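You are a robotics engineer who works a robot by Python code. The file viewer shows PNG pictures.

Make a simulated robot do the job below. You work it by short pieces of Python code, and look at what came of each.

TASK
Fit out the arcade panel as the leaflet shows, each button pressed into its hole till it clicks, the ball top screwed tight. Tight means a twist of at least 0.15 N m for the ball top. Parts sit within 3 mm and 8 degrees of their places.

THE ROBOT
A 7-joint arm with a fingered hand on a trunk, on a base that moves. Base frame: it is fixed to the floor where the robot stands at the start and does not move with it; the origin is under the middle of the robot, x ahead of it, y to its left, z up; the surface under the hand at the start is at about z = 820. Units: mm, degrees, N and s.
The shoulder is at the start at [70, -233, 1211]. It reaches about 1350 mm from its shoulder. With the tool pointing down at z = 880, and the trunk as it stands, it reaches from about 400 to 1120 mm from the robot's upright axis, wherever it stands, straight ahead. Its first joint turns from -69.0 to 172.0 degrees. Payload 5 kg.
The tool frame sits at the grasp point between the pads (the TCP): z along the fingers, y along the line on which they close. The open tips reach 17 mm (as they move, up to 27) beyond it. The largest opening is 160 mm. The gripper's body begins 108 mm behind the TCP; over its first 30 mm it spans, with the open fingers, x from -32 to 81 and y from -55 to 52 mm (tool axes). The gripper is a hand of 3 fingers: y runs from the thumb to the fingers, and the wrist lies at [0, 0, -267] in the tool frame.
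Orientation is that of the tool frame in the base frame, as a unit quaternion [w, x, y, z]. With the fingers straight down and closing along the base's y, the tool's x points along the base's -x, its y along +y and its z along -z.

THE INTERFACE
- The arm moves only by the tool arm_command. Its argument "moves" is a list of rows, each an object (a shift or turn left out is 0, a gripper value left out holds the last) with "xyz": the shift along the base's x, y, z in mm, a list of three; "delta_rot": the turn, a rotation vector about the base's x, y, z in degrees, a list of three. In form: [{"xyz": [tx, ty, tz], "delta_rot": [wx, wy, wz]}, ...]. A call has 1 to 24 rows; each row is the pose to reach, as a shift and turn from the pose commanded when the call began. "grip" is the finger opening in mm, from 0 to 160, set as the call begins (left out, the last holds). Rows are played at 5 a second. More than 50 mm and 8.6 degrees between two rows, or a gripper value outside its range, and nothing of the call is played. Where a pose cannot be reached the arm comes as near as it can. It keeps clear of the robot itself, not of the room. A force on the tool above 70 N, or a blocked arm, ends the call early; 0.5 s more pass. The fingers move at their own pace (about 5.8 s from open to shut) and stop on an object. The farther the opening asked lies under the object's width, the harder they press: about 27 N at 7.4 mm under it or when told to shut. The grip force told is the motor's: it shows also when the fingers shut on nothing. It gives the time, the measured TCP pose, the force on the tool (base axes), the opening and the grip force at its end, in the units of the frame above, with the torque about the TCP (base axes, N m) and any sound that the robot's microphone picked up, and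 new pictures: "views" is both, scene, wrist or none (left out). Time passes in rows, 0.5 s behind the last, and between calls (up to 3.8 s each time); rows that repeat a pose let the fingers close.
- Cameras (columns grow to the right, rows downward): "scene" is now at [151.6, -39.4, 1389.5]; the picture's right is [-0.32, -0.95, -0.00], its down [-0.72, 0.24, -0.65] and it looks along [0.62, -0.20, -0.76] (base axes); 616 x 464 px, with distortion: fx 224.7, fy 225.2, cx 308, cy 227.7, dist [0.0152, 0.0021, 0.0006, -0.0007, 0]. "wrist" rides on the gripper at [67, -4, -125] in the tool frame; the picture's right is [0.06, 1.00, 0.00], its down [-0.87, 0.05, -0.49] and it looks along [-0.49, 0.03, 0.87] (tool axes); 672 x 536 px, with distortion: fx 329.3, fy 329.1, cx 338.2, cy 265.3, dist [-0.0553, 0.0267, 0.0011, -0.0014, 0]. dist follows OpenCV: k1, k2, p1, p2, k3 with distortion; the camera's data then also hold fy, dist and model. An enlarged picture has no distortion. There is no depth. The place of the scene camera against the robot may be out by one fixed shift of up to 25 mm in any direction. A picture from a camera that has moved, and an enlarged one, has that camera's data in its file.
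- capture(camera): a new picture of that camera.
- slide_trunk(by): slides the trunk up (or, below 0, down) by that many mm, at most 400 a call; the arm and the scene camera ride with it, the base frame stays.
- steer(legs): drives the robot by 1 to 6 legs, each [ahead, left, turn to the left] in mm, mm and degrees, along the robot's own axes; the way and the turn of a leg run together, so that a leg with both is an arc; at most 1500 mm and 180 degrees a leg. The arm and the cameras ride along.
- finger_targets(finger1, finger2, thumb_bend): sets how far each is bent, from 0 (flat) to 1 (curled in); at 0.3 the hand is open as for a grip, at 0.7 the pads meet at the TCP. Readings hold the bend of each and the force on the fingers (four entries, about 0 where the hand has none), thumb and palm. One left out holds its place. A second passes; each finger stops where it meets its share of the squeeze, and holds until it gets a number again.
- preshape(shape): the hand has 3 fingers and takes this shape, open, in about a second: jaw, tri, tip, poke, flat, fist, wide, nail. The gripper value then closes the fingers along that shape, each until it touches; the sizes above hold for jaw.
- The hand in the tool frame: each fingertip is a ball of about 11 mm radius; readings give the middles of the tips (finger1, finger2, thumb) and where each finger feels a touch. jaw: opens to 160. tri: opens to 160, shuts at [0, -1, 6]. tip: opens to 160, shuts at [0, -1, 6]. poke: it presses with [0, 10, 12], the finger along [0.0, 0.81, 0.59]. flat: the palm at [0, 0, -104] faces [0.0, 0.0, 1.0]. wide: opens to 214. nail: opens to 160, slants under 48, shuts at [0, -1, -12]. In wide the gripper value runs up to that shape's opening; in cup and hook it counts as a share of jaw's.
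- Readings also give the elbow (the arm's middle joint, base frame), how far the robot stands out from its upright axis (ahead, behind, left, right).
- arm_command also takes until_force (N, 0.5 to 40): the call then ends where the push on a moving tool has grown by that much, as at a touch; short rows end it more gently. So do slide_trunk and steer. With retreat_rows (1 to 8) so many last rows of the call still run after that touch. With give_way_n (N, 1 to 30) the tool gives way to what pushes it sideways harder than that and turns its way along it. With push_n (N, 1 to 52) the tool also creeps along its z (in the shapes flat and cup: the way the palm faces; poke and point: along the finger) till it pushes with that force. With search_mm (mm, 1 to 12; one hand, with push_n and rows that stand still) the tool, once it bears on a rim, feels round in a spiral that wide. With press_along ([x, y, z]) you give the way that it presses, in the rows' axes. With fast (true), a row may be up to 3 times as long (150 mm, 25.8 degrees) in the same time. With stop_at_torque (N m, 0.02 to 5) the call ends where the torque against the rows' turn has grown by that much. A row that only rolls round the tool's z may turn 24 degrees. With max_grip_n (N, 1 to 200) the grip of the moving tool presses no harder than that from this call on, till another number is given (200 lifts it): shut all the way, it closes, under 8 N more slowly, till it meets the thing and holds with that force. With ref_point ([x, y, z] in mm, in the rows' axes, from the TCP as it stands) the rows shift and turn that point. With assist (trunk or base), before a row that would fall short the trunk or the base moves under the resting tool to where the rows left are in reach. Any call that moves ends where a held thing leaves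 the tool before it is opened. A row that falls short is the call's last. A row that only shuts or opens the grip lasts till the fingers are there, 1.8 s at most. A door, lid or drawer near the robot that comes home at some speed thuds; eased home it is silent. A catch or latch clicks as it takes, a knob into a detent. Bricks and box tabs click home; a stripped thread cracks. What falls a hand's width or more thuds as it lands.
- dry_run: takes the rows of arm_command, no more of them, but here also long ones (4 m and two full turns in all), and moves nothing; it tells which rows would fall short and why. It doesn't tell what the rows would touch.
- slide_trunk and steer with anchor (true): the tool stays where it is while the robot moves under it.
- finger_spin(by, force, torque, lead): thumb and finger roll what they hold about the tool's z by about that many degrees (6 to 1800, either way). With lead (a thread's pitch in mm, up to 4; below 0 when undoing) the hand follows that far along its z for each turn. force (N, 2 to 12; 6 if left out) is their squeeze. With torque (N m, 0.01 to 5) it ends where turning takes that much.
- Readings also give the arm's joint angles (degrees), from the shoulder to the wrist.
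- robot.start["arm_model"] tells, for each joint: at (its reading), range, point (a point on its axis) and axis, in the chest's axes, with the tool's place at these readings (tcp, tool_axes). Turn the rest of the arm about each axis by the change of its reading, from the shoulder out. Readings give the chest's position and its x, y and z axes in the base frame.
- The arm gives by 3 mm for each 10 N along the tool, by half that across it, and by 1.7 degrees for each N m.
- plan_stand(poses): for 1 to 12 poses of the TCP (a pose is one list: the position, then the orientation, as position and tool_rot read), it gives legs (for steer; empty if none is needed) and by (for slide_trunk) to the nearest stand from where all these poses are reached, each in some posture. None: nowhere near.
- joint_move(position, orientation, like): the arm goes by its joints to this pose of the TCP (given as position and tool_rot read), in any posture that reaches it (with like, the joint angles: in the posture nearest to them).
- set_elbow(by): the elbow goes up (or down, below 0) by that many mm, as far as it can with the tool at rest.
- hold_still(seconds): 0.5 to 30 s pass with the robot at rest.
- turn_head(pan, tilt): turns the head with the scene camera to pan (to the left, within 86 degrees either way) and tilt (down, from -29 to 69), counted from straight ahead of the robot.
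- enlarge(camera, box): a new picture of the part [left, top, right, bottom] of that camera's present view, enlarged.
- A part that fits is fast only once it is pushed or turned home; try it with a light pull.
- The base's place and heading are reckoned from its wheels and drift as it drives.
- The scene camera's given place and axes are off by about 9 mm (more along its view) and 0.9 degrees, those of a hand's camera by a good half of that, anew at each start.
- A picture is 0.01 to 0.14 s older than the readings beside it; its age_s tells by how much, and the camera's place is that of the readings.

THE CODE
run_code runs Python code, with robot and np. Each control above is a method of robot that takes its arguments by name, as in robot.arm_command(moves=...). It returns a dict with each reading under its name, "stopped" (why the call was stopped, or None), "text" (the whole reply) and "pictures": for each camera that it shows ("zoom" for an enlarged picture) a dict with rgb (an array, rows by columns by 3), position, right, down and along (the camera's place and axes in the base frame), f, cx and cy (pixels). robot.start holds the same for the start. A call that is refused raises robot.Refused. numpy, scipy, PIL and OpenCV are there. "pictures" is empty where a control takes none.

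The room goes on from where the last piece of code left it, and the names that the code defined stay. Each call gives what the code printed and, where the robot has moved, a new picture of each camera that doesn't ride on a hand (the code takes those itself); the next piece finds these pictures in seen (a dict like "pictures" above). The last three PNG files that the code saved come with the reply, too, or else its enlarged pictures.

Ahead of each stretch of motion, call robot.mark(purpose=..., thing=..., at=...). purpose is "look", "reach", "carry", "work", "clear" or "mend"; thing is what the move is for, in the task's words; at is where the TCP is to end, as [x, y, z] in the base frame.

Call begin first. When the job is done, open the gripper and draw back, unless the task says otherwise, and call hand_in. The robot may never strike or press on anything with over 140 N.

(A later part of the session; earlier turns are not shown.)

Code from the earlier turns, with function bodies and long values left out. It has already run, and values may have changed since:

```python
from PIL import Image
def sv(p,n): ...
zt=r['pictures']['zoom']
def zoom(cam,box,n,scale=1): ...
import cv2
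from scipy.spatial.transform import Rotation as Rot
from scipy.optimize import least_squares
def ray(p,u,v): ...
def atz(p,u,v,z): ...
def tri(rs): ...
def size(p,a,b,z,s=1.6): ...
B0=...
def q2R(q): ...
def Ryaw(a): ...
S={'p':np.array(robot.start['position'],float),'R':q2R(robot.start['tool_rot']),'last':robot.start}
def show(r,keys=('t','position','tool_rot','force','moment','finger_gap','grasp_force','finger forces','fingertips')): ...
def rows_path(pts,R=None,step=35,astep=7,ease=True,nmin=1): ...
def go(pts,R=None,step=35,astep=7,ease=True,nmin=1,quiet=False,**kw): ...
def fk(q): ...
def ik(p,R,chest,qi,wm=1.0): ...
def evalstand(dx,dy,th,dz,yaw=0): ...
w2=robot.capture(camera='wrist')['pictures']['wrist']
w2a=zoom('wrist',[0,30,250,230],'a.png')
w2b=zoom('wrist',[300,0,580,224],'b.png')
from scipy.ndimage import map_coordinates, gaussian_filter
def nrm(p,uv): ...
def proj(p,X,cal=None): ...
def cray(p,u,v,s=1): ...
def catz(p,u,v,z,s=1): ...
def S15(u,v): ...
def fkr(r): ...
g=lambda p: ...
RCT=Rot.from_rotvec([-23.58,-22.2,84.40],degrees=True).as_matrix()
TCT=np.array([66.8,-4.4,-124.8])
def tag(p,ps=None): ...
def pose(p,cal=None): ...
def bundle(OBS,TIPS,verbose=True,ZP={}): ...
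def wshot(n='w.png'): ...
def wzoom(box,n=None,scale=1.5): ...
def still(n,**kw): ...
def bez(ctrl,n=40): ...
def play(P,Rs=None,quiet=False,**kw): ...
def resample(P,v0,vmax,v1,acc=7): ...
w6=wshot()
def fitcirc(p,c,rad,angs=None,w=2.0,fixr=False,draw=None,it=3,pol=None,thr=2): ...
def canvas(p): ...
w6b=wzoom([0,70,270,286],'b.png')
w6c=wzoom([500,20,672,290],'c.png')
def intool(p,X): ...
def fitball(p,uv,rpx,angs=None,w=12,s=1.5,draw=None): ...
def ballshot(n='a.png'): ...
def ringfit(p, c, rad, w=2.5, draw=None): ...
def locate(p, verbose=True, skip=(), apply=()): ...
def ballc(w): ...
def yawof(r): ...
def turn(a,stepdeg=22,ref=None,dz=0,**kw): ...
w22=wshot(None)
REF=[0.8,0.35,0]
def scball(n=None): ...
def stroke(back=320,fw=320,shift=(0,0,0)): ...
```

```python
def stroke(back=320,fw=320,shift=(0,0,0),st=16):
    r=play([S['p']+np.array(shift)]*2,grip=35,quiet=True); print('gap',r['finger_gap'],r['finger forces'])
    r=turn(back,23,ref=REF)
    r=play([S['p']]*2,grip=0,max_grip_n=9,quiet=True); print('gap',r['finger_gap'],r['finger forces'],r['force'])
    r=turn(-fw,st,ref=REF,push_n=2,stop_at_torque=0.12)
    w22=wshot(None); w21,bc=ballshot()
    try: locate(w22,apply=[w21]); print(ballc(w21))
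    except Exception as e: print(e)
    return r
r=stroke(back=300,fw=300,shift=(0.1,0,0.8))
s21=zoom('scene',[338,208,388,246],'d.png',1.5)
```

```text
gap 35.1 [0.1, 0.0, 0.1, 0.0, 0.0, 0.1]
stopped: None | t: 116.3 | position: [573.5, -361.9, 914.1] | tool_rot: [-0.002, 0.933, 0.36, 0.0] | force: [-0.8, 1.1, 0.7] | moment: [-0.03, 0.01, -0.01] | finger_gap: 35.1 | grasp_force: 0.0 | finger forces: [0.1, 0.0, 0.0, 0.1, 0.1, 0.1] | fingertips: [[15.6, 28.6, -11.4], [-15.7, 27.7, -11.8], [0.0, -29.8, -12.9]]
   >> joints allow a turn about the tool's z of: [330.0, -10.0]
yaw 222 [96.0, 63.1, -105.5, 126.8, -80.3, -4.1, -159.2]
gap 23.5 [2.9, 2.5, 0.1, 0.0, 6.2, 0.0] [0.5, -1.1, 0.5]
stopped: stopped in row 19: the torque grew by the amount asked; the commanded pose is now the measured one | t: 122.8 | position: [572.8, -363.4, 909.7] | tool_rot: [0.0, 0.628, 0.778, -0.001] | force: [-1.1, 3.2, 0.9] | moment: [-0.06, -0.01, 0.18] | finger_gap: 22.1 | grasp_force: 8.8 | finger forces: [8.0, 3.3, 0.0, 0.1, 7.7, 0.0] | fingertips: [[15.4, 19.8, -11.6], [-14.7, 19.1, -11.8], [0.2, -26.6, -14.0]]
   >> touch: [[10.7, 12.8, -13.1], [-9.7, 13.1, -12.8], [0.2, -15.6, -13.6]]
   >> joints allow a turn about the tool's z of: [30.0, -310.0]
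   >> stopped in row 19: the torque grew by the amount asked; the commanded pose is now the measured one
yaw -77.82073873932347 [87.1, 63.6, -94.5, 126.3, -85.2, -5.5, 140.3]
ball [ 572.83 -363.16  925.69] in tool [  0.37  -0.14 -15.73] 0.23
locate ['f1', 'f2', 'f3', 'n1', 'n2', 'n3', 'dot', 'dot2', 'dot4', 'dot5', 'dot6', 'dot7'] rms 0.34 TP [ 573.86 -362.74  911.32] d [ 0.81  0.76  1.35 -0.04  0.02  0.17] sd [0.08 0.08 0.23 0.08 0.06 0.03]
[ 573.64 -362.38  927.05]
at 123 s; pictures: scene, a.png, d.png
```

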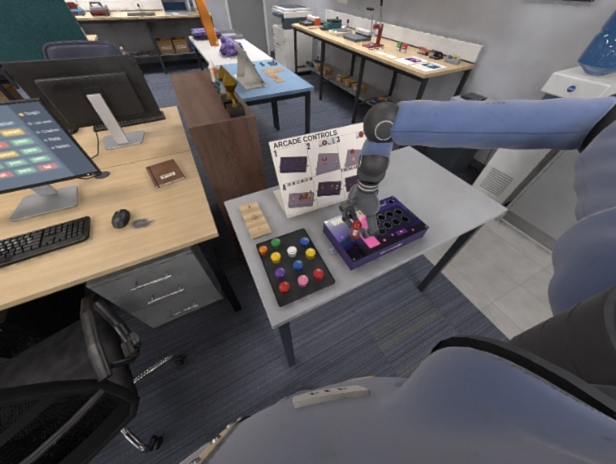

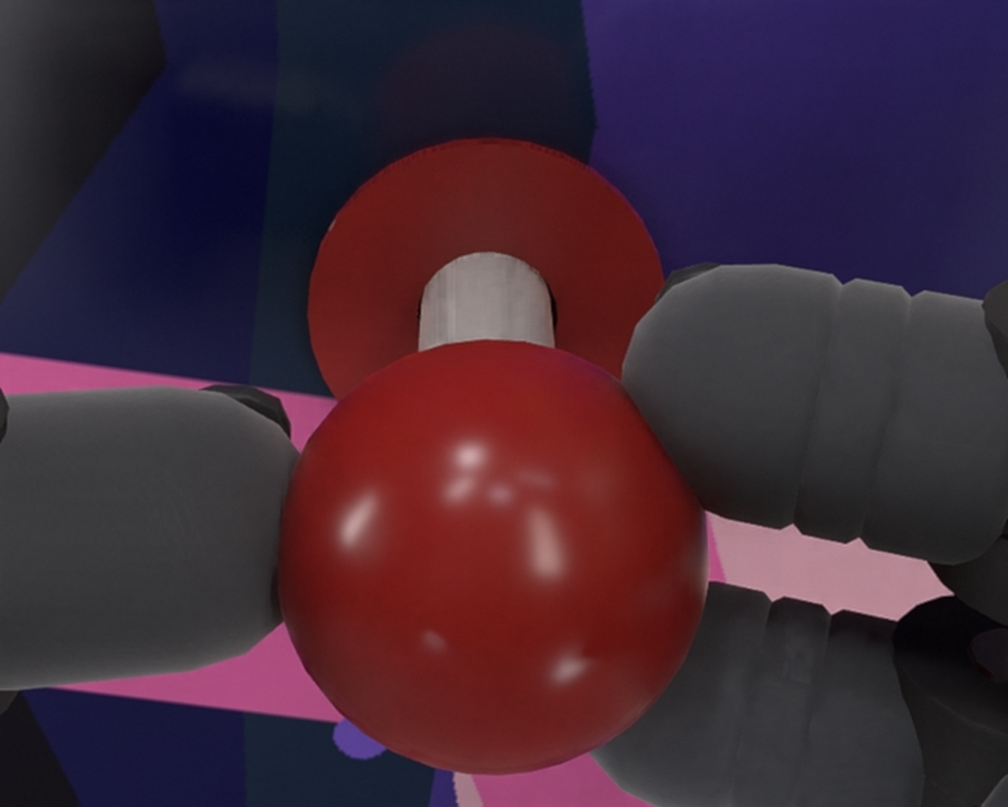

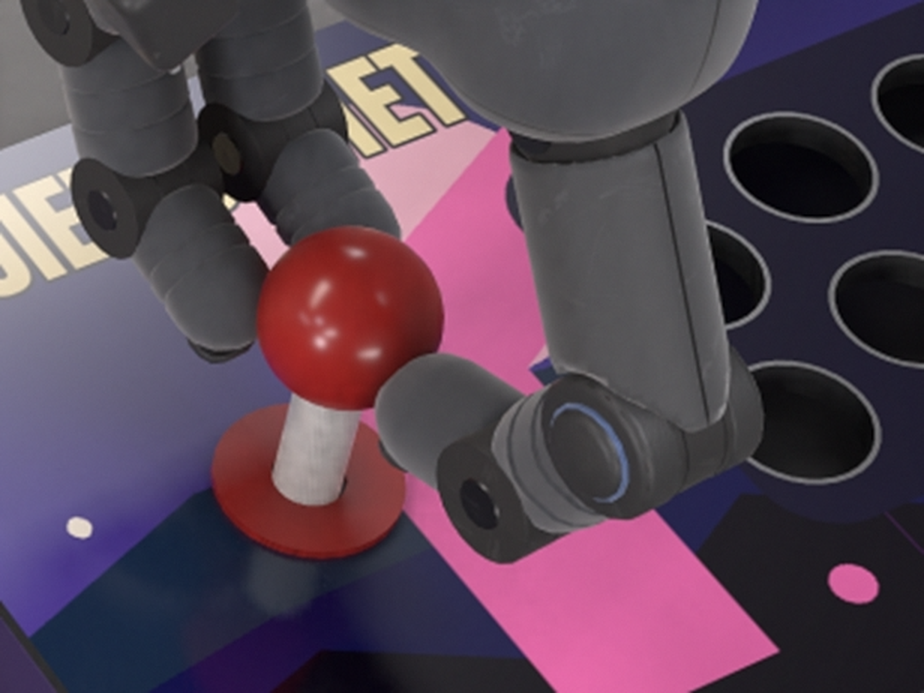

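```python
r=play([S['p']]*2,grip=0,max_grip_n=16)
r=turn(-12,1.5,stop_at_torque=0.09)
```

```text
stopped: None | t: 123.4 | position: [572.8, -363.4, 909.3] | tool_rot: [0.0, 0.627, 0.779, -0.001] | force: [-1.9, 3.5, 0.4] | moment: [0.02, 0.03, 0.19] | finger_gap: 21.6 | grasp_force: 16.2 | finger forces: [10.2, 5.8, 0.0, 0.0, 12.9, 0.0] | fingertips: [[15.5, 19.0, -12.3], [-14.7, 19.1, -11.8], [-0.2, -25.2, -14.3]]
   >> mean force: [-0.96, 3.81, 0.85]
   >> touch: [[10.6, 12.2, -14.0], [-9.2, 12.1, -13.9], [0.3, -15.6, -13.0]]
   >> joints allow a turn about the tool's z of: [30.0, -310.0]
stopped: None | t: 126.1 | position: [572.6, -363.4, 909.3] | tool_rot: [0.0, 0.703, 0.711, -0.001] | force: [1.2, 4.8, -0.2] | moment: [-0.03, 0.03, 0.28] | finger_gap: 20.8 | grasp_force: 15.8 | finger forces: [11.5, 5.9, 0.0, 0.1, 12.4, 0.1] | fingertips: [[15.5, 19.0, -12.3], [-14.7, 19.1, -11.8], [-0.2, -25.2, -14.3]]
   >> touch: [[10.7, 14.0, -14.7], [-11.1, 12.2, -14.0], [0.4, -16.3, -13.9]]
   >> joints allow a turn about the tool's z of: [20.0, -320.0]
yaw -89.82073873932347 [100.1, 62.3, -111.4, 126.7, -77.4, -3.8, 152.4]
at 126 s; pictures: scene
```

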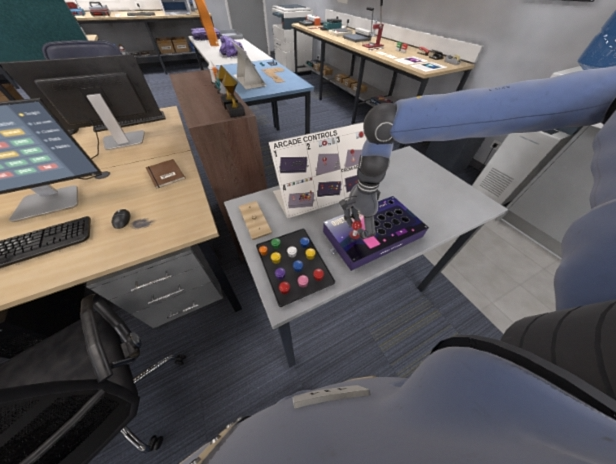

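```python
locate(w2a,apply=[w2b,w2]); locate(w6b,apply=[w6c,w6])
print(tri([cray(w2b,172,269),cray(w6c,714,591,1.5)]))
print(tri([cray(w2b,300,355),cray(w6c,889,712,1.5)]))
def drawbtn(p,dr,xy,prof,s=1.5):
    A=np.radians(np.arange(0,361,6))
    for rad,z in prof:
        uv=(proj(p,np.c_[xy[0]+rad*np.cos(A),xy[1]+rad*np.sin(A),z+0*A])+.5)*s-.5
        for u,v in uv: dr.ellipse([u-.7,v-.7,u+.7,v+.7],fill=(0,255,255))
from scipy.spatial import ConvexHull
def silpts(p,uv,kind='sat',thr=None):
    im=gaussian_filter(p['rgb'].astype(float),(0.7,0.7,0))
    ch=(im.max(2)-im.min(2))/(im.max(2)+10); m=(ch>0.42).astype(np.uint8)
    n,lab=cv2.connectedComponents(m); l=lab[int(uv[1]),int(uv[0])]
    cs,_=cv2.findContours((lab==l).astype(np.uint8),cv2.RETR_EXTERNAL,cv2.CHAIN_APPROX_NONE); return max(cs,key=len)[::3,0].astype(float)
def sild(p,E,xy,prof,ax=(0,0)):
    A=np.radians(np.arange(0,360,6)); U=np.vstack([proj(p,np.c_[xy[0]+rad*np.cos(A),xy[1]+rad*np.sin(A),z+0*A]) for rad,z in prof])
    eq=ConvexHull(U).equations; return (E@eq[:,:2].T+eq[:,2]).max(1)+0.5
E1=silpts(w6c,(640/1.5,540/1.5)); E2=silpts(w2b,(140,269)); E3=silpts(w6c,(800/1.5,180/1.5)); E3=E3[E3[:,0]<668]; E4=silpts(w2b,(200,52)); E4=E4[E4[:,1]>3]
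def f(x):
    prof=[(x[4],x[5]),(x[6],x[7]),(x[6],x[8])]
    return np.r_[sild(w6c,E1,x[:2],prof),sild(w2b,E2,x[:2],prof),sild(w6c,E3,x[2:4],prof),sild(w2b,E4,x[2:4],prof)]
s=least_squares(f,[572,-194,485,-192,14.7,823,16.6,843,846],loss='soft_l1',f_scale=.5); print(s.x,np.abs(s.fun).mean())
x=s.x; im,dr=canvas(w6c)
for xy_ in (x[:2],x[2:4]): drawbtn(w6c,dr,xy_,[(x[4],x[5]),(x[6],x[7]),(x[6],x[8]),(12,x[8]+4)])
im.crop((560,40,1008,680)).resize((896,1280),Image.LANCZOS).save('a.png')
```

```text
locate ['f1', 'f2', 'f3', 'n1', 'n2', 'dot', 'dot2', 'dot3', 'dot4'] rms 0.25 TP [ 619.74 -219.42 1069.61] d [-0.2   0.54  0.17  0.03  0.    0.11] sd [0.41 0.29 0.69 0.1  0.11 0.03]
locate ['f1', 'f2', 'f3', 'f4', 'n1', 'n2', 'n3', 'dot2', 'dot3', 'dot5', 'dot6', 'dot7'] rms 0.08 TP [ 572.39 -361.19  936.93] d [-0.31  0.12  0.48  0.01  0.01  0.06] sd [0.14 0.08 0.26 0.07 0.08 0.03]
(array([ 570.29, -192.06,  852.28]), [0.2545401741645271, 0.2545401741644571])
(array([ 599.4 , -131.95,  851.32]), [0.14307190577559153, 0.14307190577573298])
[ 570.43 -192.08  482.98 -189.65   14.2   825.18   17.01  848.24  848.24] 1.9946596628677815
at 126 s; pictures: a.png
```

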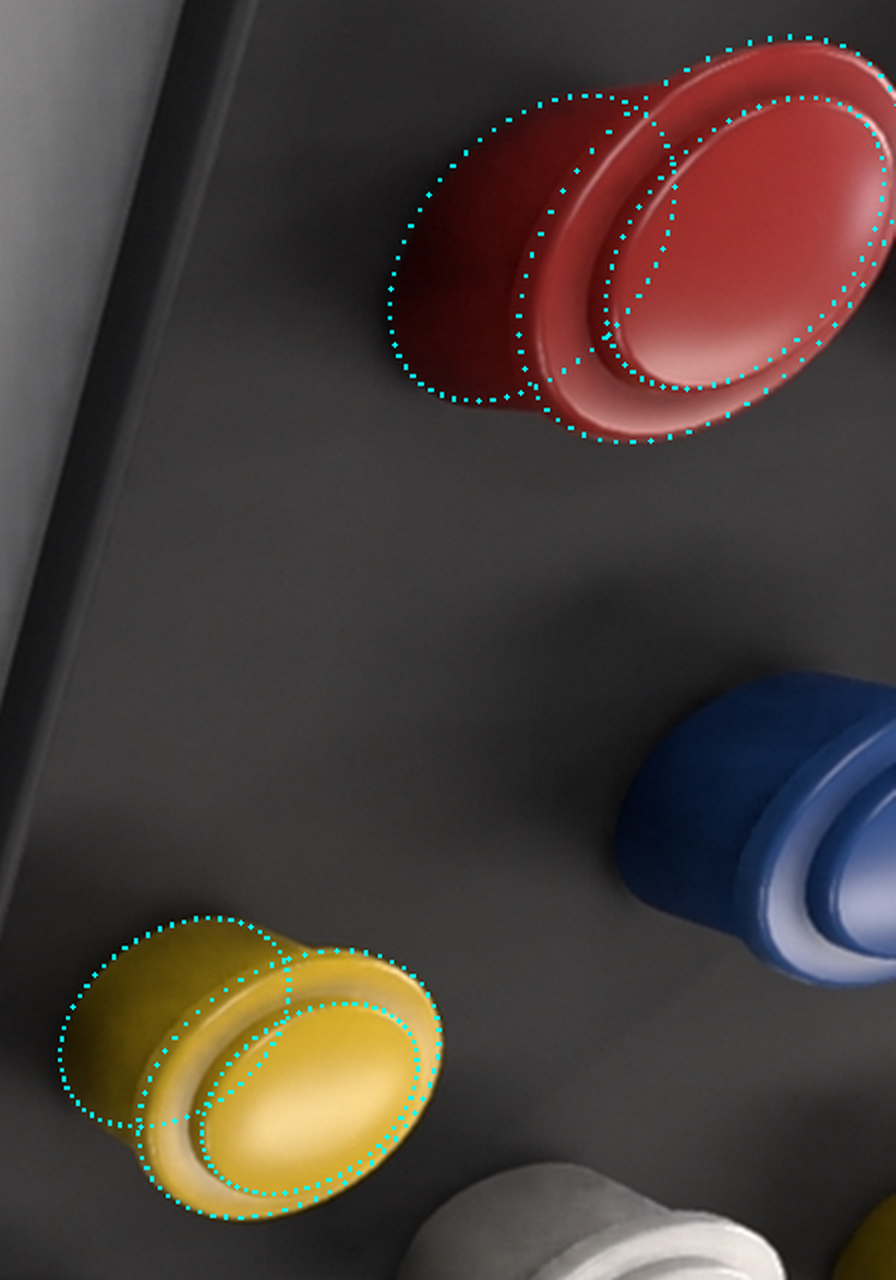

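```python
BT={}
for k,uv in {'yellowR':(172,269),'white':(300,355),'blueF':(164,407),'blueN':(328,185),'purple':(495,173),'yellowL':(441,349),'green':(372,485),'orange':(486,458),'redR':(210,7),'pink':(365,0),'redL':(540,2)}.items():
    BT[k]=catz(w2b,*uv,852.3); print(k,BT[k])
BT['redR'][:2]=x[2:4]
def fly(P,yaw=None,i0=0,i1=0,tilt=None,**kw):
    n=len(P); y0=S['yaw']; y1=y0 if yaw is None else yaw
    t=np.clip((np.arange(1,n+1)-i0)/(n-i0-i1),0,1)
    r=play(P,Rs=[Ryaw(y0+(y1-y0)*a) for a in t],**kw); S['yaw']=y1; return r
robot.mark(purpose='clear',thing='ball top',at=[573,-362,975])
r=play([S['p']]*2,grip=38,quiet=True); print(r['finger_gap'],r['finger forces'])
p0=S['p'].copy()
r=fly([p0+[0,0,z] for z in (8,24,44,60,68)],yaw=-68,i0=2)
r=robot.preshape(shape='jaw'); print(r['fingertips'])
robot.mark(purpose='reach',thing='red button',at=[483,-191,854])
P=resample(bez([S['p'],[520,-290,985],[483,-191,960],[483,-191,900]]),6,13,4,acc=3); print(len(P))
print(robot.dry_run(moves=[{'xyz':(P[-1]-S['p']-[0,0,50]).tolist(),'delta_rot':[0,0,68]}])['text'])
r=fly(P,yaw=0,i1=4,grip=42,max_grip_n=10)
print(r['joint angles'])
w30=wshot(); w30a=wzoom([230,130,450,306],'a.png')
s30=zoom('scene',[270,215,370,300],'d.png',1.5)
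```

```text
yellowR [ 570.05 -191.98  852.3 ]
white [ 599.39 -132.27  852.3 ]
blueF [ 625.89 -188.45  852.3 ]
blueN [ 535.8  -134.65  852.3 ]
purple [526.91 -70.55 852.3 ]
yellowL [592.36 -71.94 852.3 ]
green [654.51 -86.09 852.3 ]
orange [637.79 -36.67 852.3 ]
redR [ 484.99 -189.19  852.3 ]
pink [ 478.89 -134.45  852.3 ]
redL [474.72 -72.09 852.3 ]
37.6 [0.1, 0.0, 0.0, 0.1, 0.0, 0.0]
stopped: None | t: 129.2 | position: [574.5, -363.8, 978.4] | tool_rot: [0.001, 0.558, 0.83, -0.001] | force: [-0.8, 0.0, 0.0] | moment: [0.01, -0.01, 0.0] | finger_gap: 37.6 | grasp_force: 0.1 | finger forces: [0.1, 0.0, 0.0, 0.0, 0.0, 0.0] | fingertips: [[14.7, 29.3, -11.5], [-15.5, 28.8, -11.1], [0.4, -30.4, -13.3]]
   >> joints allow a turn about the tool's z of: [40.0, -300.0]
[[15.5, 85.5, 7.3], [-14.5, 87.6, 6.8], [0.7, -87.9, 6.7]]
20
every row is in reach
fingertips at the last pose, as now bent (base frame): [[469.0, -101.0, 845.0], [499.0, -102.0, 844.0], [484.0, -280.0, 846.0]]
stopped: None | t: 134.6 | position: [484.9, -189.9, 901.1] | tool_rot: [0.001, 0.001, 1.0, 0.001] | force: [0.0, 0.3, 0.5] | moment: [0.0, 0.04, 0.03] | finger_gap: 42.3 | grasp_force: 0.1 | finger forces: [0.1, 0.1, 0.1, 0.0, 0.0, 0.0] | fingertips: [[15.2, 30.8, 5.6], [-15.7, 31.3, 6.0], [-0.4, -33.4, 5.5]]
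   >> joints allow a turn about the tool's z of: [80.0, -260.0]
[104.8, 41.0, -120.9, 139.6, -67.8, -8.4, 94.0]
at 135 s; pictures: scene, w.png, a.png, d.png
```

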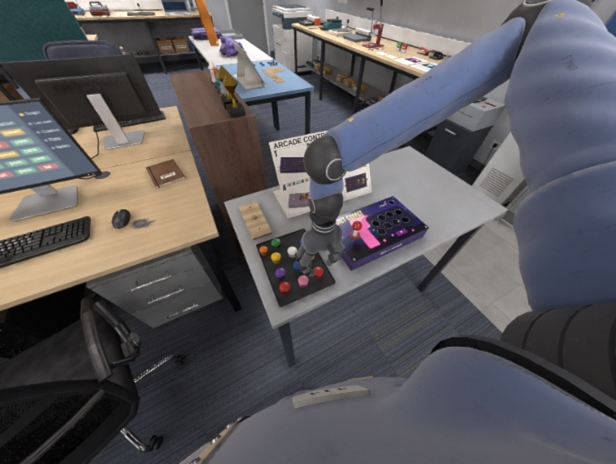

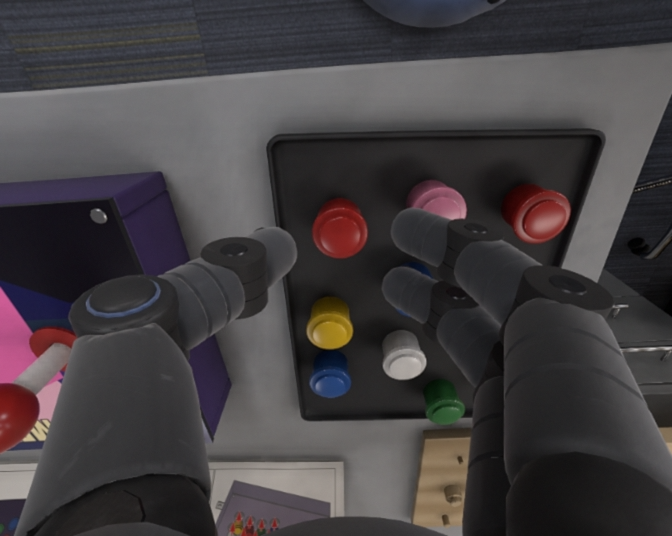

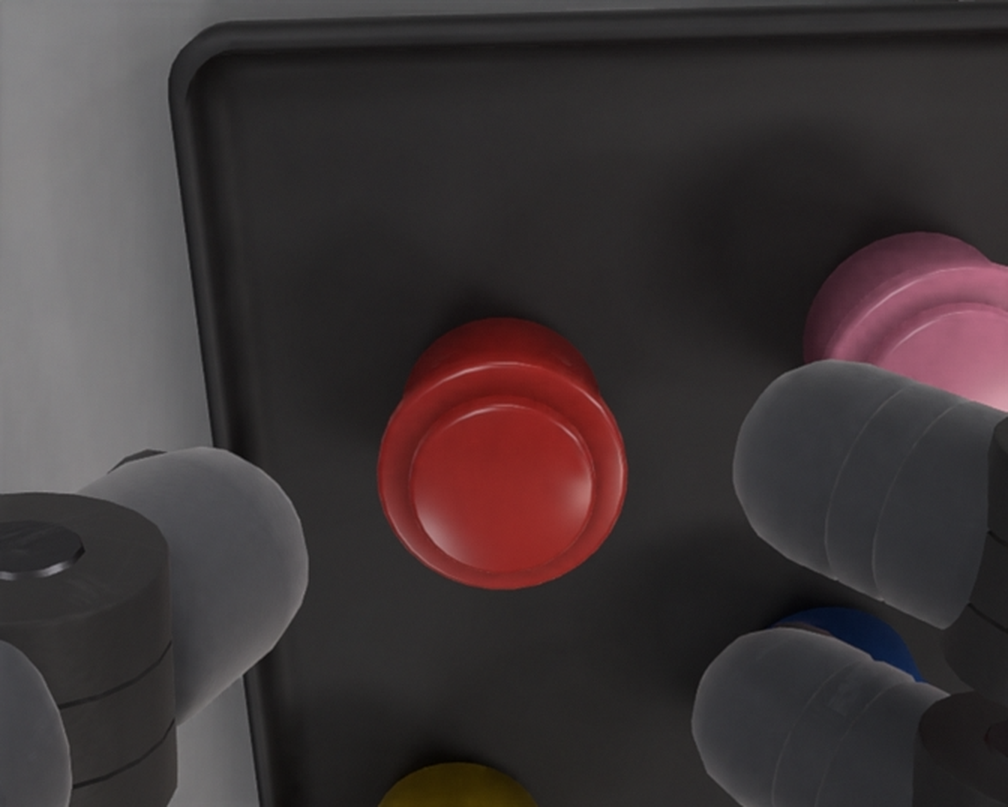

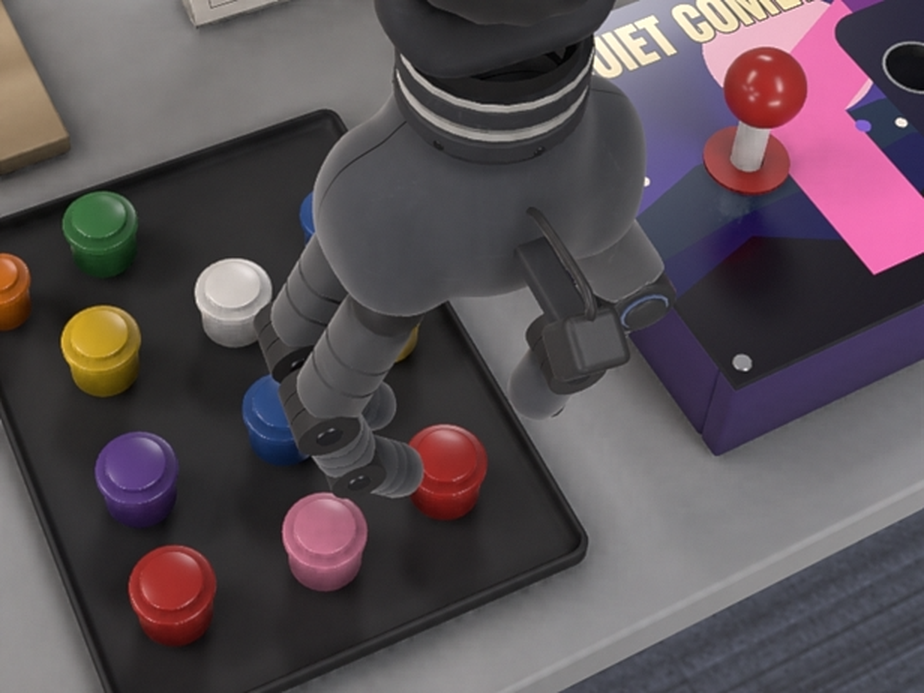

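```python
im,dr=canvas(w30a)
ft=fitcirc(w30a,catz(w30a,502,472,848.7,1.5),16.6,np.arange(-95,96,4),w=1.5,draw=dr); print(ft)
fb=fitcirc(w30a,np.r_[ft[0][:2],824.7],14.6,np.arange(125,236,4),w=1.5,draw=dr,thr=1); print(fb)
print(w30a['TP'],S['p'])
print('pink',fitcirc(w30a,[477,-134.5,824.7],14.6,np.arange(160,270,4),w=2.5,draw=dr,thr=1))
print('redL',fitcirc(w30,[473,-72,848.7],16.6,np.arange(-30,150,4),w=2.5))
for k in ('yellowR','white','blueF'): print(k,fitcirc(w30,np.r_[BT[k][:2],848.7],16.6,list(range(-90,-30,4))+list(range(40,95,4)),w=2.),fitcirc(w2b,np.r_[BT[k][:2],848.7],16.6,np.arange(-30,130,4),w=2.))
im.save('a.png')
def clear_tray(k,yaw,gap,left):
    c=np.r_[BT[k][:2],848]; R=Rot.from_euler('z',yaw,degrees=True); out=[]
    h=gap/2+11
    for (tx,ty,rad) in ((15,h-1.2,10.5),(-15,h-1.2,10.5),(0,-h-1.2,12)):
        pts=[c+R.apply([tx,ty-1.2+np.sign(ty)*s*0.7,s*0.7]) for s in range(0,30,3)]
        for j in left:
            if j==k: continue
            rr=13.6 if j=='orange' else 16.6
            out.append((round(min(min(np.hypot(max(np.linalg.norm(p[:2]-BT[j][:2])-r_,0),max(p[2]-z_,0))-rad for r_,z_ in ((rr,849.5),(rr-4.8,853.5))) for p in pts),1),j))
    return min(out)
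BT['pink'][:2]=[476.5,-134.5]; BT['redL'][:2]=[472.5,-72]
left=set(BT)
for k in ('redR','blueF','yellowR','green','blueN','redL','white','yellowL','orange'):
    print(k,[(y,)+clear_tray(k,y,30 if k=='orange' else 34,left) for y in (-30,-15,0,15,30)]); left.discard(k)
```

```text
(array([ 493.3 , -191.25,  848.7 ]), 16.52, 0.048, 48)
(array([ 493.67, -191.32,  824.7 ]), 14.63, 0.016, 28)
[ 483.73 -190.81  900.5 ] [ 483. -191.  900.]
pink (array([ 477.35, -134.64,  824.7 ]), 14.6, 0.017, 28)
redL (array([474.03, -71.68, 848.7 ]), 15.81, 0.042, 45)
yellowR (array([ 570.05, -193.15,  848.7 ]), 16.48, 0.017, 29) (array([ 570.42, -192.26,  848.7 ]), 16.73, 0.017, 40)
white (array([ 598.65, -133.77,  848.7 ]), 16.69, 0.018, 29) (array([ 599.57, -132.36,  848.7 ]), 16.74, 0.015, 40)
blueF (array([ 624.34, -189.46,  848.7 ]), 16.51, 0.022, 29) (array([ 624.99, -188.79,  848.7 ]), 16.77, 0.05, 40)
redR [(-30, np.float64(-3.2), 'pink'), (-15, np.float64(-4.3), 'pink'), (0, np.float64(-1.2), 'pink'), (15, np.float64(-1.7), 'pink'), (30, np.float64(-4.4), 'pink')]
blueF [(-30, np.float64(9.6), 'white'), (-15, np.float64(3.2), 'white'), (0, np.float64(0.4), 'white'), (15, np.float64(2.0), 'white'), (30, np.float64(3.7), 'white')]
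yellowR [(-30, np.float64(7.0), 'white'), (-15, np.float64(4.8), 'white'), (0, np.float64(3.7), 'white'), (15, np.float64(4.2), 'blueN'), (30, np.float64(8.3), 'blueN')]
green [(-30, np.float64(0.9), 'orange'), (-15, np.float64(-4.0), 'orange'), (0, np.float64(-4.2), 'orange'), (15, np.float64(-0.0), 'orange'), (30, np.float64(-2.6), 'orange')]
blueN [(-30, np.float64(4.6), 'purple'), (-15, np.float64(2.2), 'purple'), (0, np.float64(4.4), 'purple'), (15, np.float64(4.7), 'purple'), (30, np.float64(2.2), 'purple')]
redL [(-30, np.float64(4.3), 'purple'), (-15, np.float64(1.9), 'pink'), (0, np.float64(-1.9), 'pink'), (15, np.float64(-0.5), 'pink'), (30, np.float64(5.6), 'pink')]
white [(-30, np.float64(1.0), 'yellowL'), (-15, np.float64(-0.6), 'yellowL'), (0, np.float64(2.2), 'yellowL'), (15, np.float64(1.7), 'yellowL'), (30, np.float64(-0.7), 'yellowL')]
yellowL [(-30, np.float64(-0.8), 'orange'), (-15, np.float64(1.1), 'orange'), (0, np.float64(7.0), 'orange'), (15, np.float64(14.1), 'orange'), (30, np.float64(14.2), 'purple')]
orange [(-30, np.float64(61.0), 'purple'), (-15, np.float64(72.5), 'purple'), (0, np.float64(82.3), 'purple'), (15, np.float64(77.5), 'purple'), (30, np.float64(70.9), 'purple')]
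at 135 s; pictures: a.png
```

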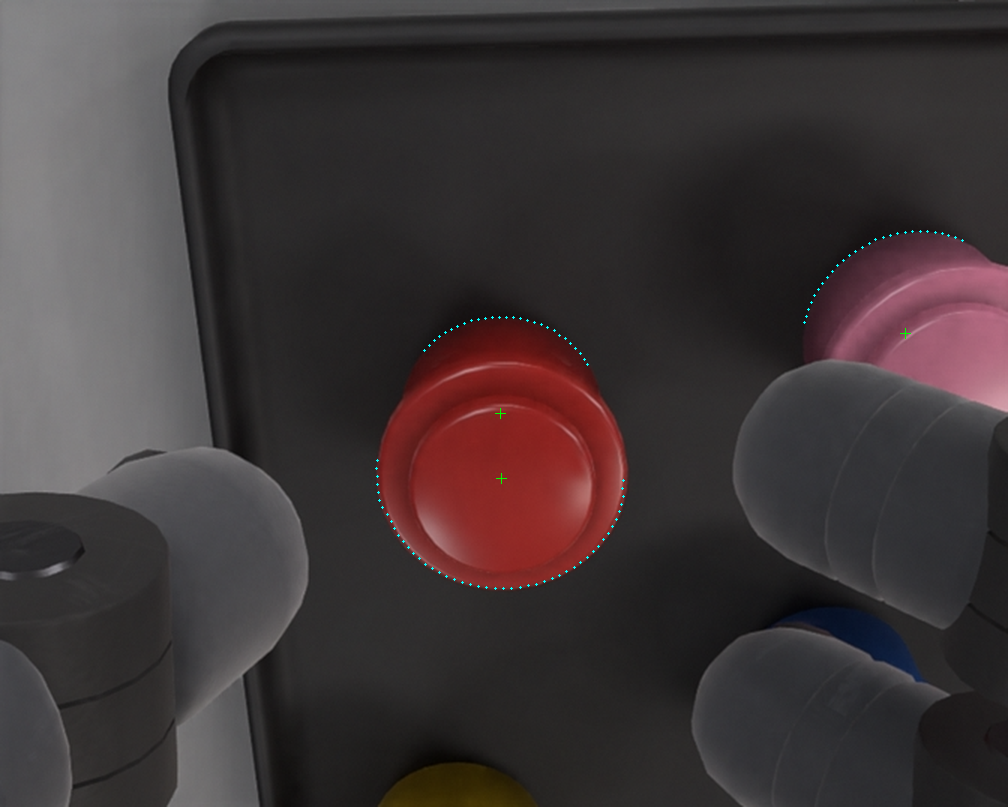

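```python
for k,uv in {'redR':(447,454),'pink':(324,521),'redL':(171,575),'purple':(134,460),'white':(232,284)}.items(): print(k,atz(s30,uv[0]/1.5,uv[1]/1.5,850), atz(zt,*B0[k],850))
print(S['last']['text'])
w30b=wzoom([230,130,450,306],'a.png')
print(fitcirc(w30b,ft[0],16.6,np.arange(-95,96,4),w=1.5))
sv(w22,'b.png')
```

```text
redR [ 504.88 -190.06  850.  ] [ 495.43 -190.38  850.  ]
pink [ 492.08 -133.32  850.  ] [ 488.99 -134.14  850.  ]
redL [488.9 -69.8 850. ] [486.19 -70.6  850.  ]
purple [542.81 -68.27 850.  ] [541.08 -69.73 850.  ]
white [ 614.11 -129.87  850.  ] [ 612.32 -131.95  850.  ]
t: 134.6
position: [484.9, -189.9, 901.1]
tool_rot: [0.001, 0.001, 1.0, 0.001]
force: [0.0, 0.3, 0.5]
moment: [0.0, 0.04, 0.03]
finger_gap: 42.3
grasp_force: 0.1
shape: jaw
bend: [0.6, 0.6, 0.6]
finger forces: [0.1, 0.1, 0.1, 0.0, 0.0, 0.0]
fingertips: [[15.2, 30.8, 5.6], [-15.7, 31.3, 6.0], [-0.4, -33.4, 5.5]]
joint angles: [104.8, 41.0, -120.9, 139.6, -67.8, -8.4, 94.0]
elbow: [504.9, -577.4, 1429.5]
joints allow a turn about the tool's z of: [80.0, -260.0]
trunk travel left (down, up): [-723.0, 217.0]
robot x, y, heading: [-3.0, 1.4, -0.0]
stands out: [596.0, 280.0, 280.0, 678.0]
chest position: [5.5, -5.0, 1333.6]
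chest axes: [[1.0, 0.0, -0.004], [0.0, 1.0, 0.004], [0.004, -0.004, 1.0]]
head pan, tilt: [-18.5, 49.0]
(array([ 493.52, -191.13,  848.7 ]), 16.32, 0.04, 48)
at 135 s; pictures: a.png, b.png
```

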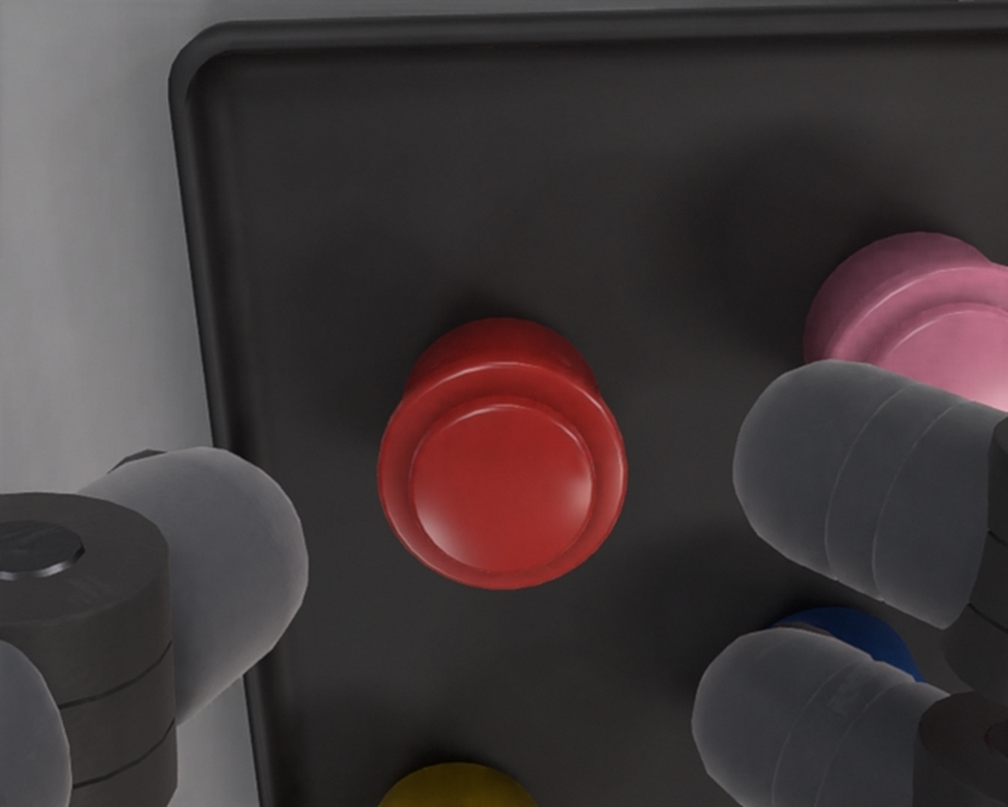

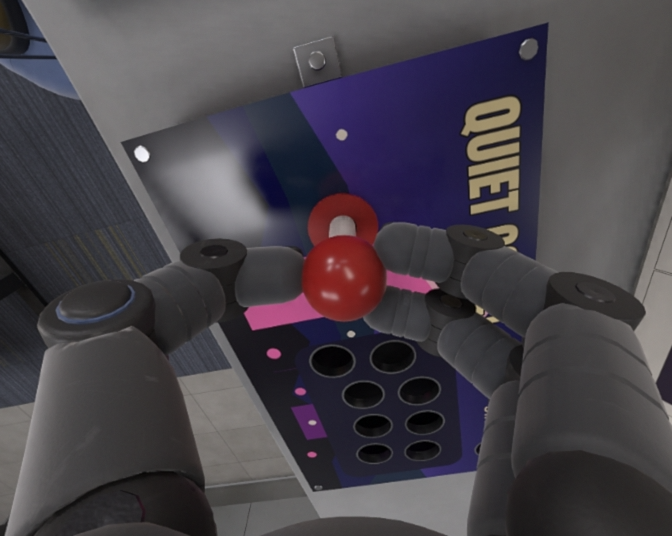

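```python
def toolx(p,u,v,xx):
    o,d=cray(p,u,v); o=intool(p,o); d=p['TR'].T@d; return o+d*(xx-o[0])/d[0]
print(toolx(w30,476,229,26),toolx(w30,568,284,27),toolx(w30,235,250,13),toolx(w30,122,298,15))
BT['redR'][:2]=[493.5,-191.2]; BT['pink'][:2]=[477.4,-134.6]; BT['redL'][:2]=[473.8,-72.3]
left=set(BT)
for k in ('redR',):
    print(k,[(y,float(clear_tray(k,y,33,left)[0])) for y in range(-60,61,10)])
```

```text
[ 26.    48.74 -14.16] [ 27.    60.93 -52.74] [ 13.   -41.58 -19.46] [ 15.   -62.94 -55.51]
redR [(-60, 7.0), (-50, 7.6), (-40, 7.0), (-30, 2.7), (-20, -0.5), (-10, -1.6), (0, -1.0), (10, 1.6), (20, 2.1), (30, -0.7), (40, -1.7), (50, -0.8), (60, 2.0)]
at 135 s; pictures: none, as the robot has not moved
```

```python
GOFF=np.array([-0.2,0.8,5.7])   # rim centre in the tool frame
def descend(c,yaw,gap,thing,zr=848.0):
    tg=np.r_[c[:2],zr]-Ryaw(yaw)@GOFF
    robot.mark(purpose='reach',thing=thing,at=tg.round(1).tolist())
    p0=S['p'].copy()
    P=resample(bez([p0,[tg[0],tg[1],p0[2]-6],[tg[0],tg[1],p0[2]-12],[tg[0],tg[1],p0[2]-20],tg]),8,14,4,acc=5)
    return fly(P,yaw=yaw,i1=2,grip=gap)
def btnfit(w,zr,guess=None,sm=False,dr=None,wd=2.0):
    rr,rb=(13.6,11.63) if sm else (16.55,14.63)
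    y0=S['yaw']
    g_=w['TP']+w['TR']@GOFF if guess is None else guess
    t=fitcirc(w,np.r_[g_[:2],zr+0.7],rr,y0+np.array(list(range(-62,20,3))),w=wd,draw=dr,fixr=True)
    b=fitcirc(w,np.r_[t[0][:2],zr-23.3],rb,y0+np.arange(160,245,3),w=wd,draw=dr,thr=1,fixr=True)
    return t,b
r=descend(BT['redR']-(w30a['TP']-S['p'])*0.5,15,33,'red button')
w31=wzoom([240,160,440,320]); im,dr=canvas(w31); t,b=btnfit(w31,848,dr=dr); print(t,b,intool(w31,t[0]),intool(w31,b[0])); im.save('a.png')
s30=zoom('scene',[290,245,350,290],'d.png',1.5)
```

```text
stopped: None | t: 136.1 | position: [492.3, -190.6, 857.6] | tool_rot: [-0.002, -0.133, 0.991, 0.002] | force: [0.0, 0.4, -0.2] | moment: [0.0, 0.01, 0.01] | finger_gap: 32.9 | grasp_force: 0.1 | finger forces: [0.0, 0.0, 0.0, 0.1, 0.0, 0.1] | fingertips: [[15.3, 27.6, 6.0], [-14.9, 27.0, 6.0], [-0.4, -27.9, 5.0]]
   >> joints allow a turn about the tool's z of: [90.0, -240.0]
(array([ 490.79, -190.25,  848.7 ]), 16.55, 0.107, 8) (array([ 492.74, -189.15,  824.7 ]), 14.63, 0.084, 5) [1.99 1.62 6.45] [-0.22  2.17 30.45]
at 136 s; pictures: scene, a.png, d.png
```

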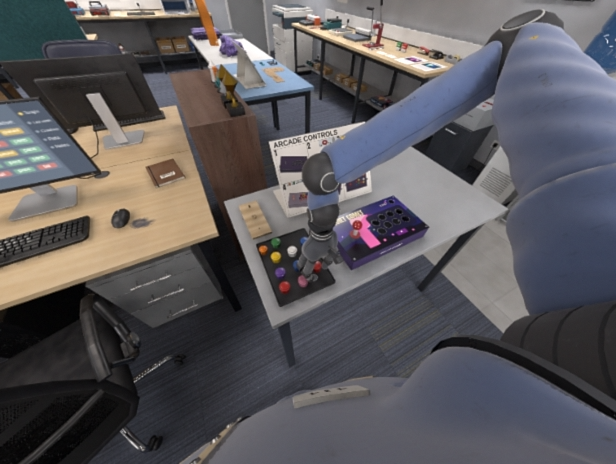

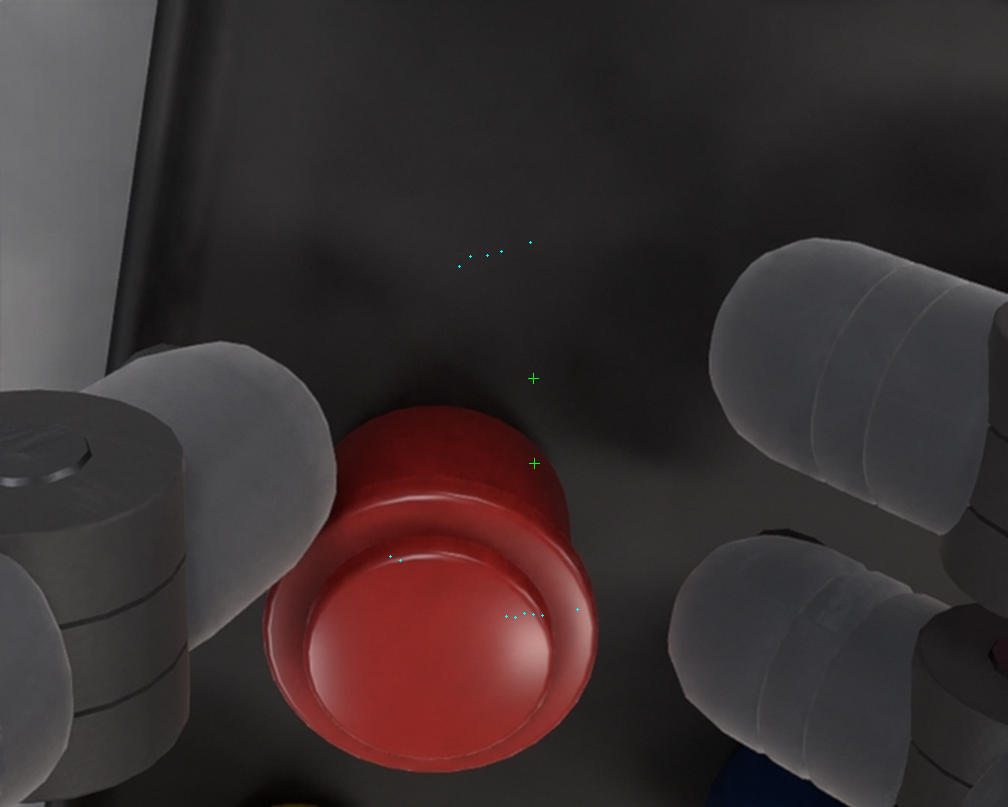

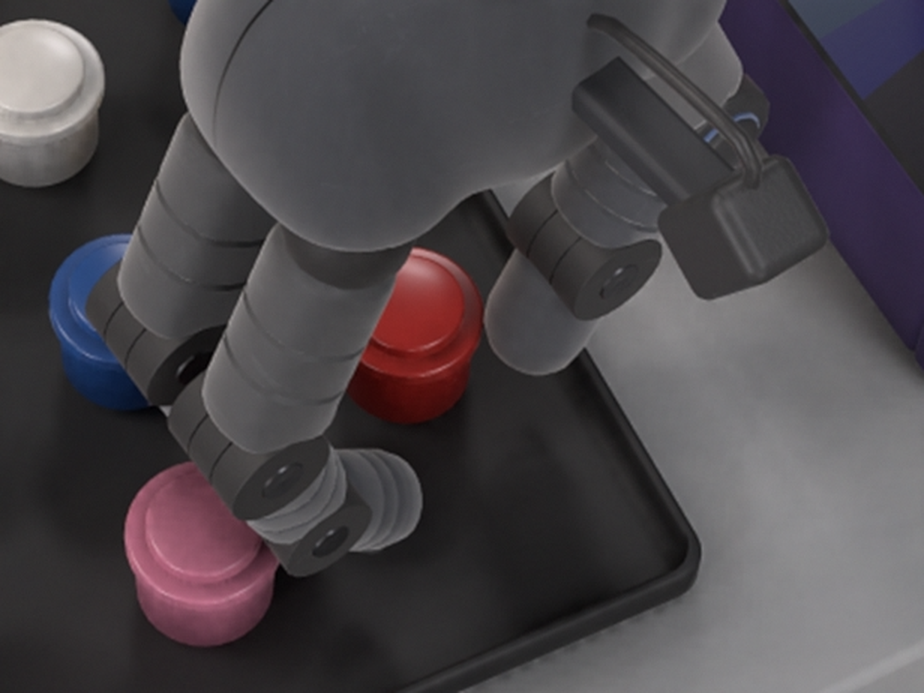

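```python
def findbtn(w,col,zr=848.7,sm=False,dr=None,near=None):
    hsv=cv2.cvtColor(cv2.GaussianBlur(w['rgb'],(0,0),1),cv2.COLOR_RGB2HSV).astype(int); h,s_,v=hsv[...,0],hsv[...,1],hsv[...,2]
    m={'red':((h<6)|(h>174))&(s_>110)&(v>30),'blue':(h>100)&(h<120)&(s_>120)&(v>25),'green':(h>50)&(h<85)&(s_>100)&(v>20),'yellow':(h>18)&(h<35)&(s_>120)&(v>30),'orange':(h>5)&(h<18)&(s_>150)&(v>30)}[col]
    n,lab,st,ce=cv2.connectedComponentsWithStats(m.astype(np.uint8))
    out=[]
    for i in range(1,n):
        if st[i,4]>(w['f']*0.06)**2: out.append(catz(w,*ce[i],zr-4))
    return out
g0=findbtn(w31,'red')[0]; print(g0,fitcirc(w31,np.r_[g0[:2],848.7],16.55,np.arange(-60,100,4),w=3))
for i in range(2):
    r=robot.hold_still(seconds=0.5); S['last']=r; print(r['t'],r['position'])
    w32=wzoom([200,160,480,384],'a.png'); g0=findbtn(w32,'red')[0]; f_=fitcirc(w32,np.r_[g0[:2],848.7],16.55,np.arange(-60,100,4),w=3); print(g0,f_)
w=wshot()
```

```text
[ 509.93 -193.91  844.7 ] (array([ 512.48, -193.33,  848.7 ]), 16.36, 0.031, 40)
136.6 [492.3, -190.6, 857.7]
[ 510.41 -194.01  844.7 ] (array([ 513.04, -193.55,  848.7 ]), 16.34, 0.04, 40)
137.1 [492.3, -190.6, 857.8]
[ 510.43 -193.99  844.7 ] (array([ 513.05, -193.54,  848.7 ]), 16.33, 0.041, 40)
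at 137 s; pictures: scene, a.png, w.png
```

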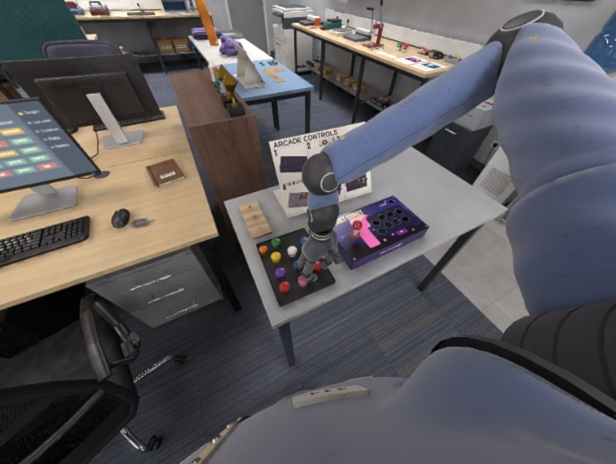

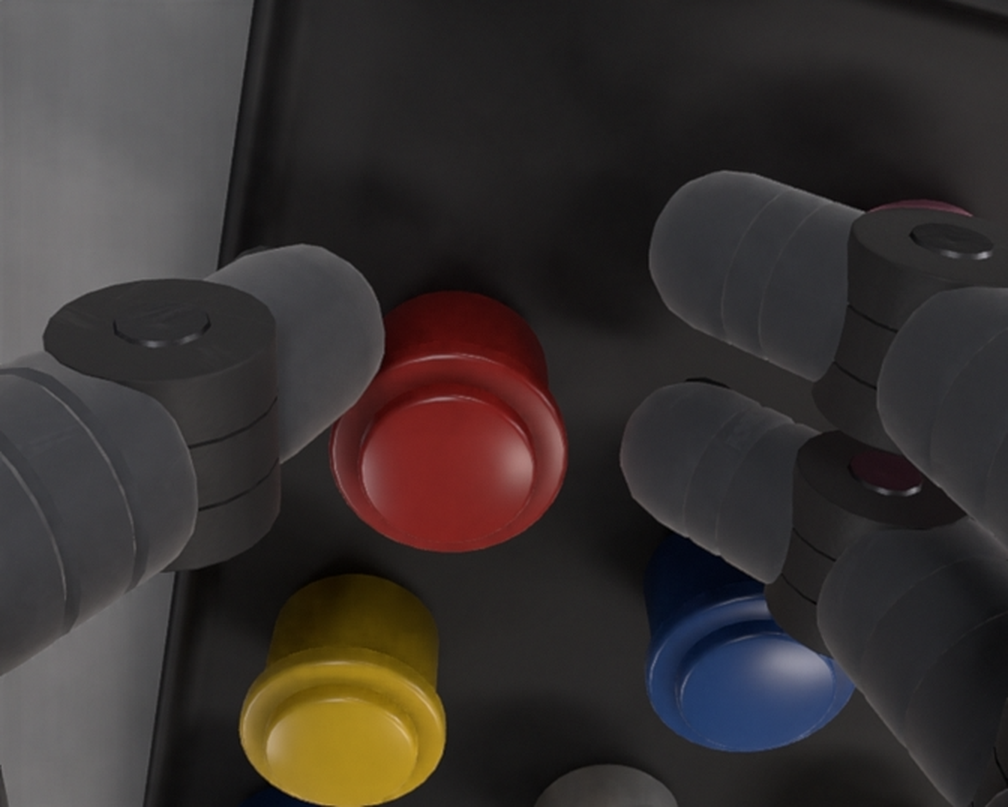

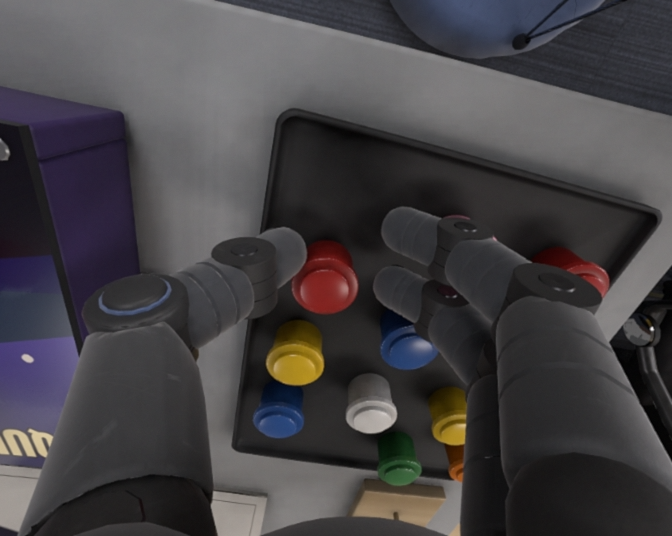

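```python
KF={'v':np.array([2.,2.,3.])}
def camtp(p):
    Rc=np.array([p['right'],p['down'],p['along']]).T; return np.array(p['position'])-Rc@RCT.T@TCT
def sync(m,sd):
    K=KF['v']/(KF['v']+sd**2); d=K*(np.array(m)-S['p']); S['p']=S['p']+d; KF['v']=KF['v']*(1-K); return d
print(S['p'],camtp(w31),camtp(w32),camtp(w30a)-[483,-191,900])
E=np.array([camtp(w30a)-[483,-191,900],[1.9,1.1,1.1],[1.3,-.3,.7],[.7,.7,1.5],[.7,.7,1.5],camtp(w32)-S['p'],np.array(S['last']['position'])-S['p']]); print(E,E.mean(0))
S['p']=S['p']+E.mean(0); KF['v']=np.ones(3)*0.2
tag(w32,[S['p']]*4+[S['last']['position']])
def fitcol(w,c,rad,angs,fixr=False,wd=2.0,dr=None,white=False):
    # outline against the grey/dark ground, by chroma (by brightness for the white one)
    im=w['rgb'].astype(float); ch=im.min(2) if white else im.max(2)
    q=dict(w); q['rgb']=np.dstack([ch]*3)
    return fitcirc(q,c,rad,angs,w=wd,fixr=fixr,draw=dr,pol=-1,thr=2)
f_=fitcol(w32,[513,-193.5,848.7],16.55,15+np.arange(-85,100,3)); print(f_,intool(w32,f_[0]))
print(fitcol(w30a,[493.4,-191.2,848.7],16.55,np.arange(-85,100,3)),w30a['TP'])
Rt=Ryaw(15); tg=np.r_[f_[0][:2],848]-Rt@GOFF; p0=S['p'].copy(); dt=Rt.T@(tg-p0); print(dt)
robot.mark(purpose='reach',thing='red button',at=tg.round(1).tolist())
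r=play([p0+Rt@(dt*k) for k in ([.27,.6,.3],[.6,.9,.6],[.87,1,.9],[1,1,1])])
w31=wzoom([240,160,440,320]); im,dr=canvas(w31); t,b=btnfit(w31,848,dr=dr); print(t,b,intool(w31,t[0]),intool(w31,b[0])); im.save('a.png')
print(fitcol(w31,t[0],16.55,15+np.arange(-85,100,3)),w31['TP'],camtp(w31))
s30=zoom('scene',[290,245,350,290],'d.png',1.5)
```

```text
[ 493.15 -192.12  853.7 ] [ 494.01 -190.31  855.59] [ 494.04 -190.31  855.75] [ 1.02 -0.32  0.92]
[[ 1.02 -0.32  0.92]
 [ 1.9   1.1   1.1 ]
 [ 1.3  -0.3   0.7 ]
 [ 0.7   0.7   1.5 ]
 [ 0.7   0.7   1.5 ]
 [ 0.89  1.81  2.05]
 [-0.85  1.52  4.1 ]] [0.81 0.74 1.7 ]
(array([ 513.97, -193.2 ,  848.7 ]), 16.4, 0.046, 62) [-19.02  -7.36   7.14]
(array([ 493.35, -191.23,  848.7 ]), 16.49, 0.034, 62) [ 483.73 -190.81  900.5 ]
[-18.66  -7.74   1.7 ]
stopped: None | t: 138.1 | position: [513.9, -193.2, 853.1] | tool_rot: [-0.002, -0.132, 0.991, 0.002] | force: [0.7, -0.1, -0.1] | moment: [0.0, 0.02, 0.0] | finger_gap: 32.9 | grasp_force: 0.1 | finger forces: [0.0, 0.0, 0.0, 0.0, 0.0, 0.0] | fingertips: [[15.3, 27.6, 6.0], [-14.9, 27.0, 6.0], [-0.4, -27.9, 5.0]]
   >> joints allow a turn about the tool's z of: [100.0, -240.0]
(array([ 514.06, -193.22,  848.7 ]), 16.55, 0.017, 28) (array([ 514.18, -193.23,  824.7 ]), 14.63, 0.024, 29) [-0.3   0.17  4.92] [-0.5   0.05 28.92]
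(array([ 514.29, -193.06,  848.7 ]), 16.33, 0.07, 62) [ 513.84 -193.48  853.62] [ 513.5  -192.66  853.96]
at 138 s; pictures: scene, a.png, d.png
```

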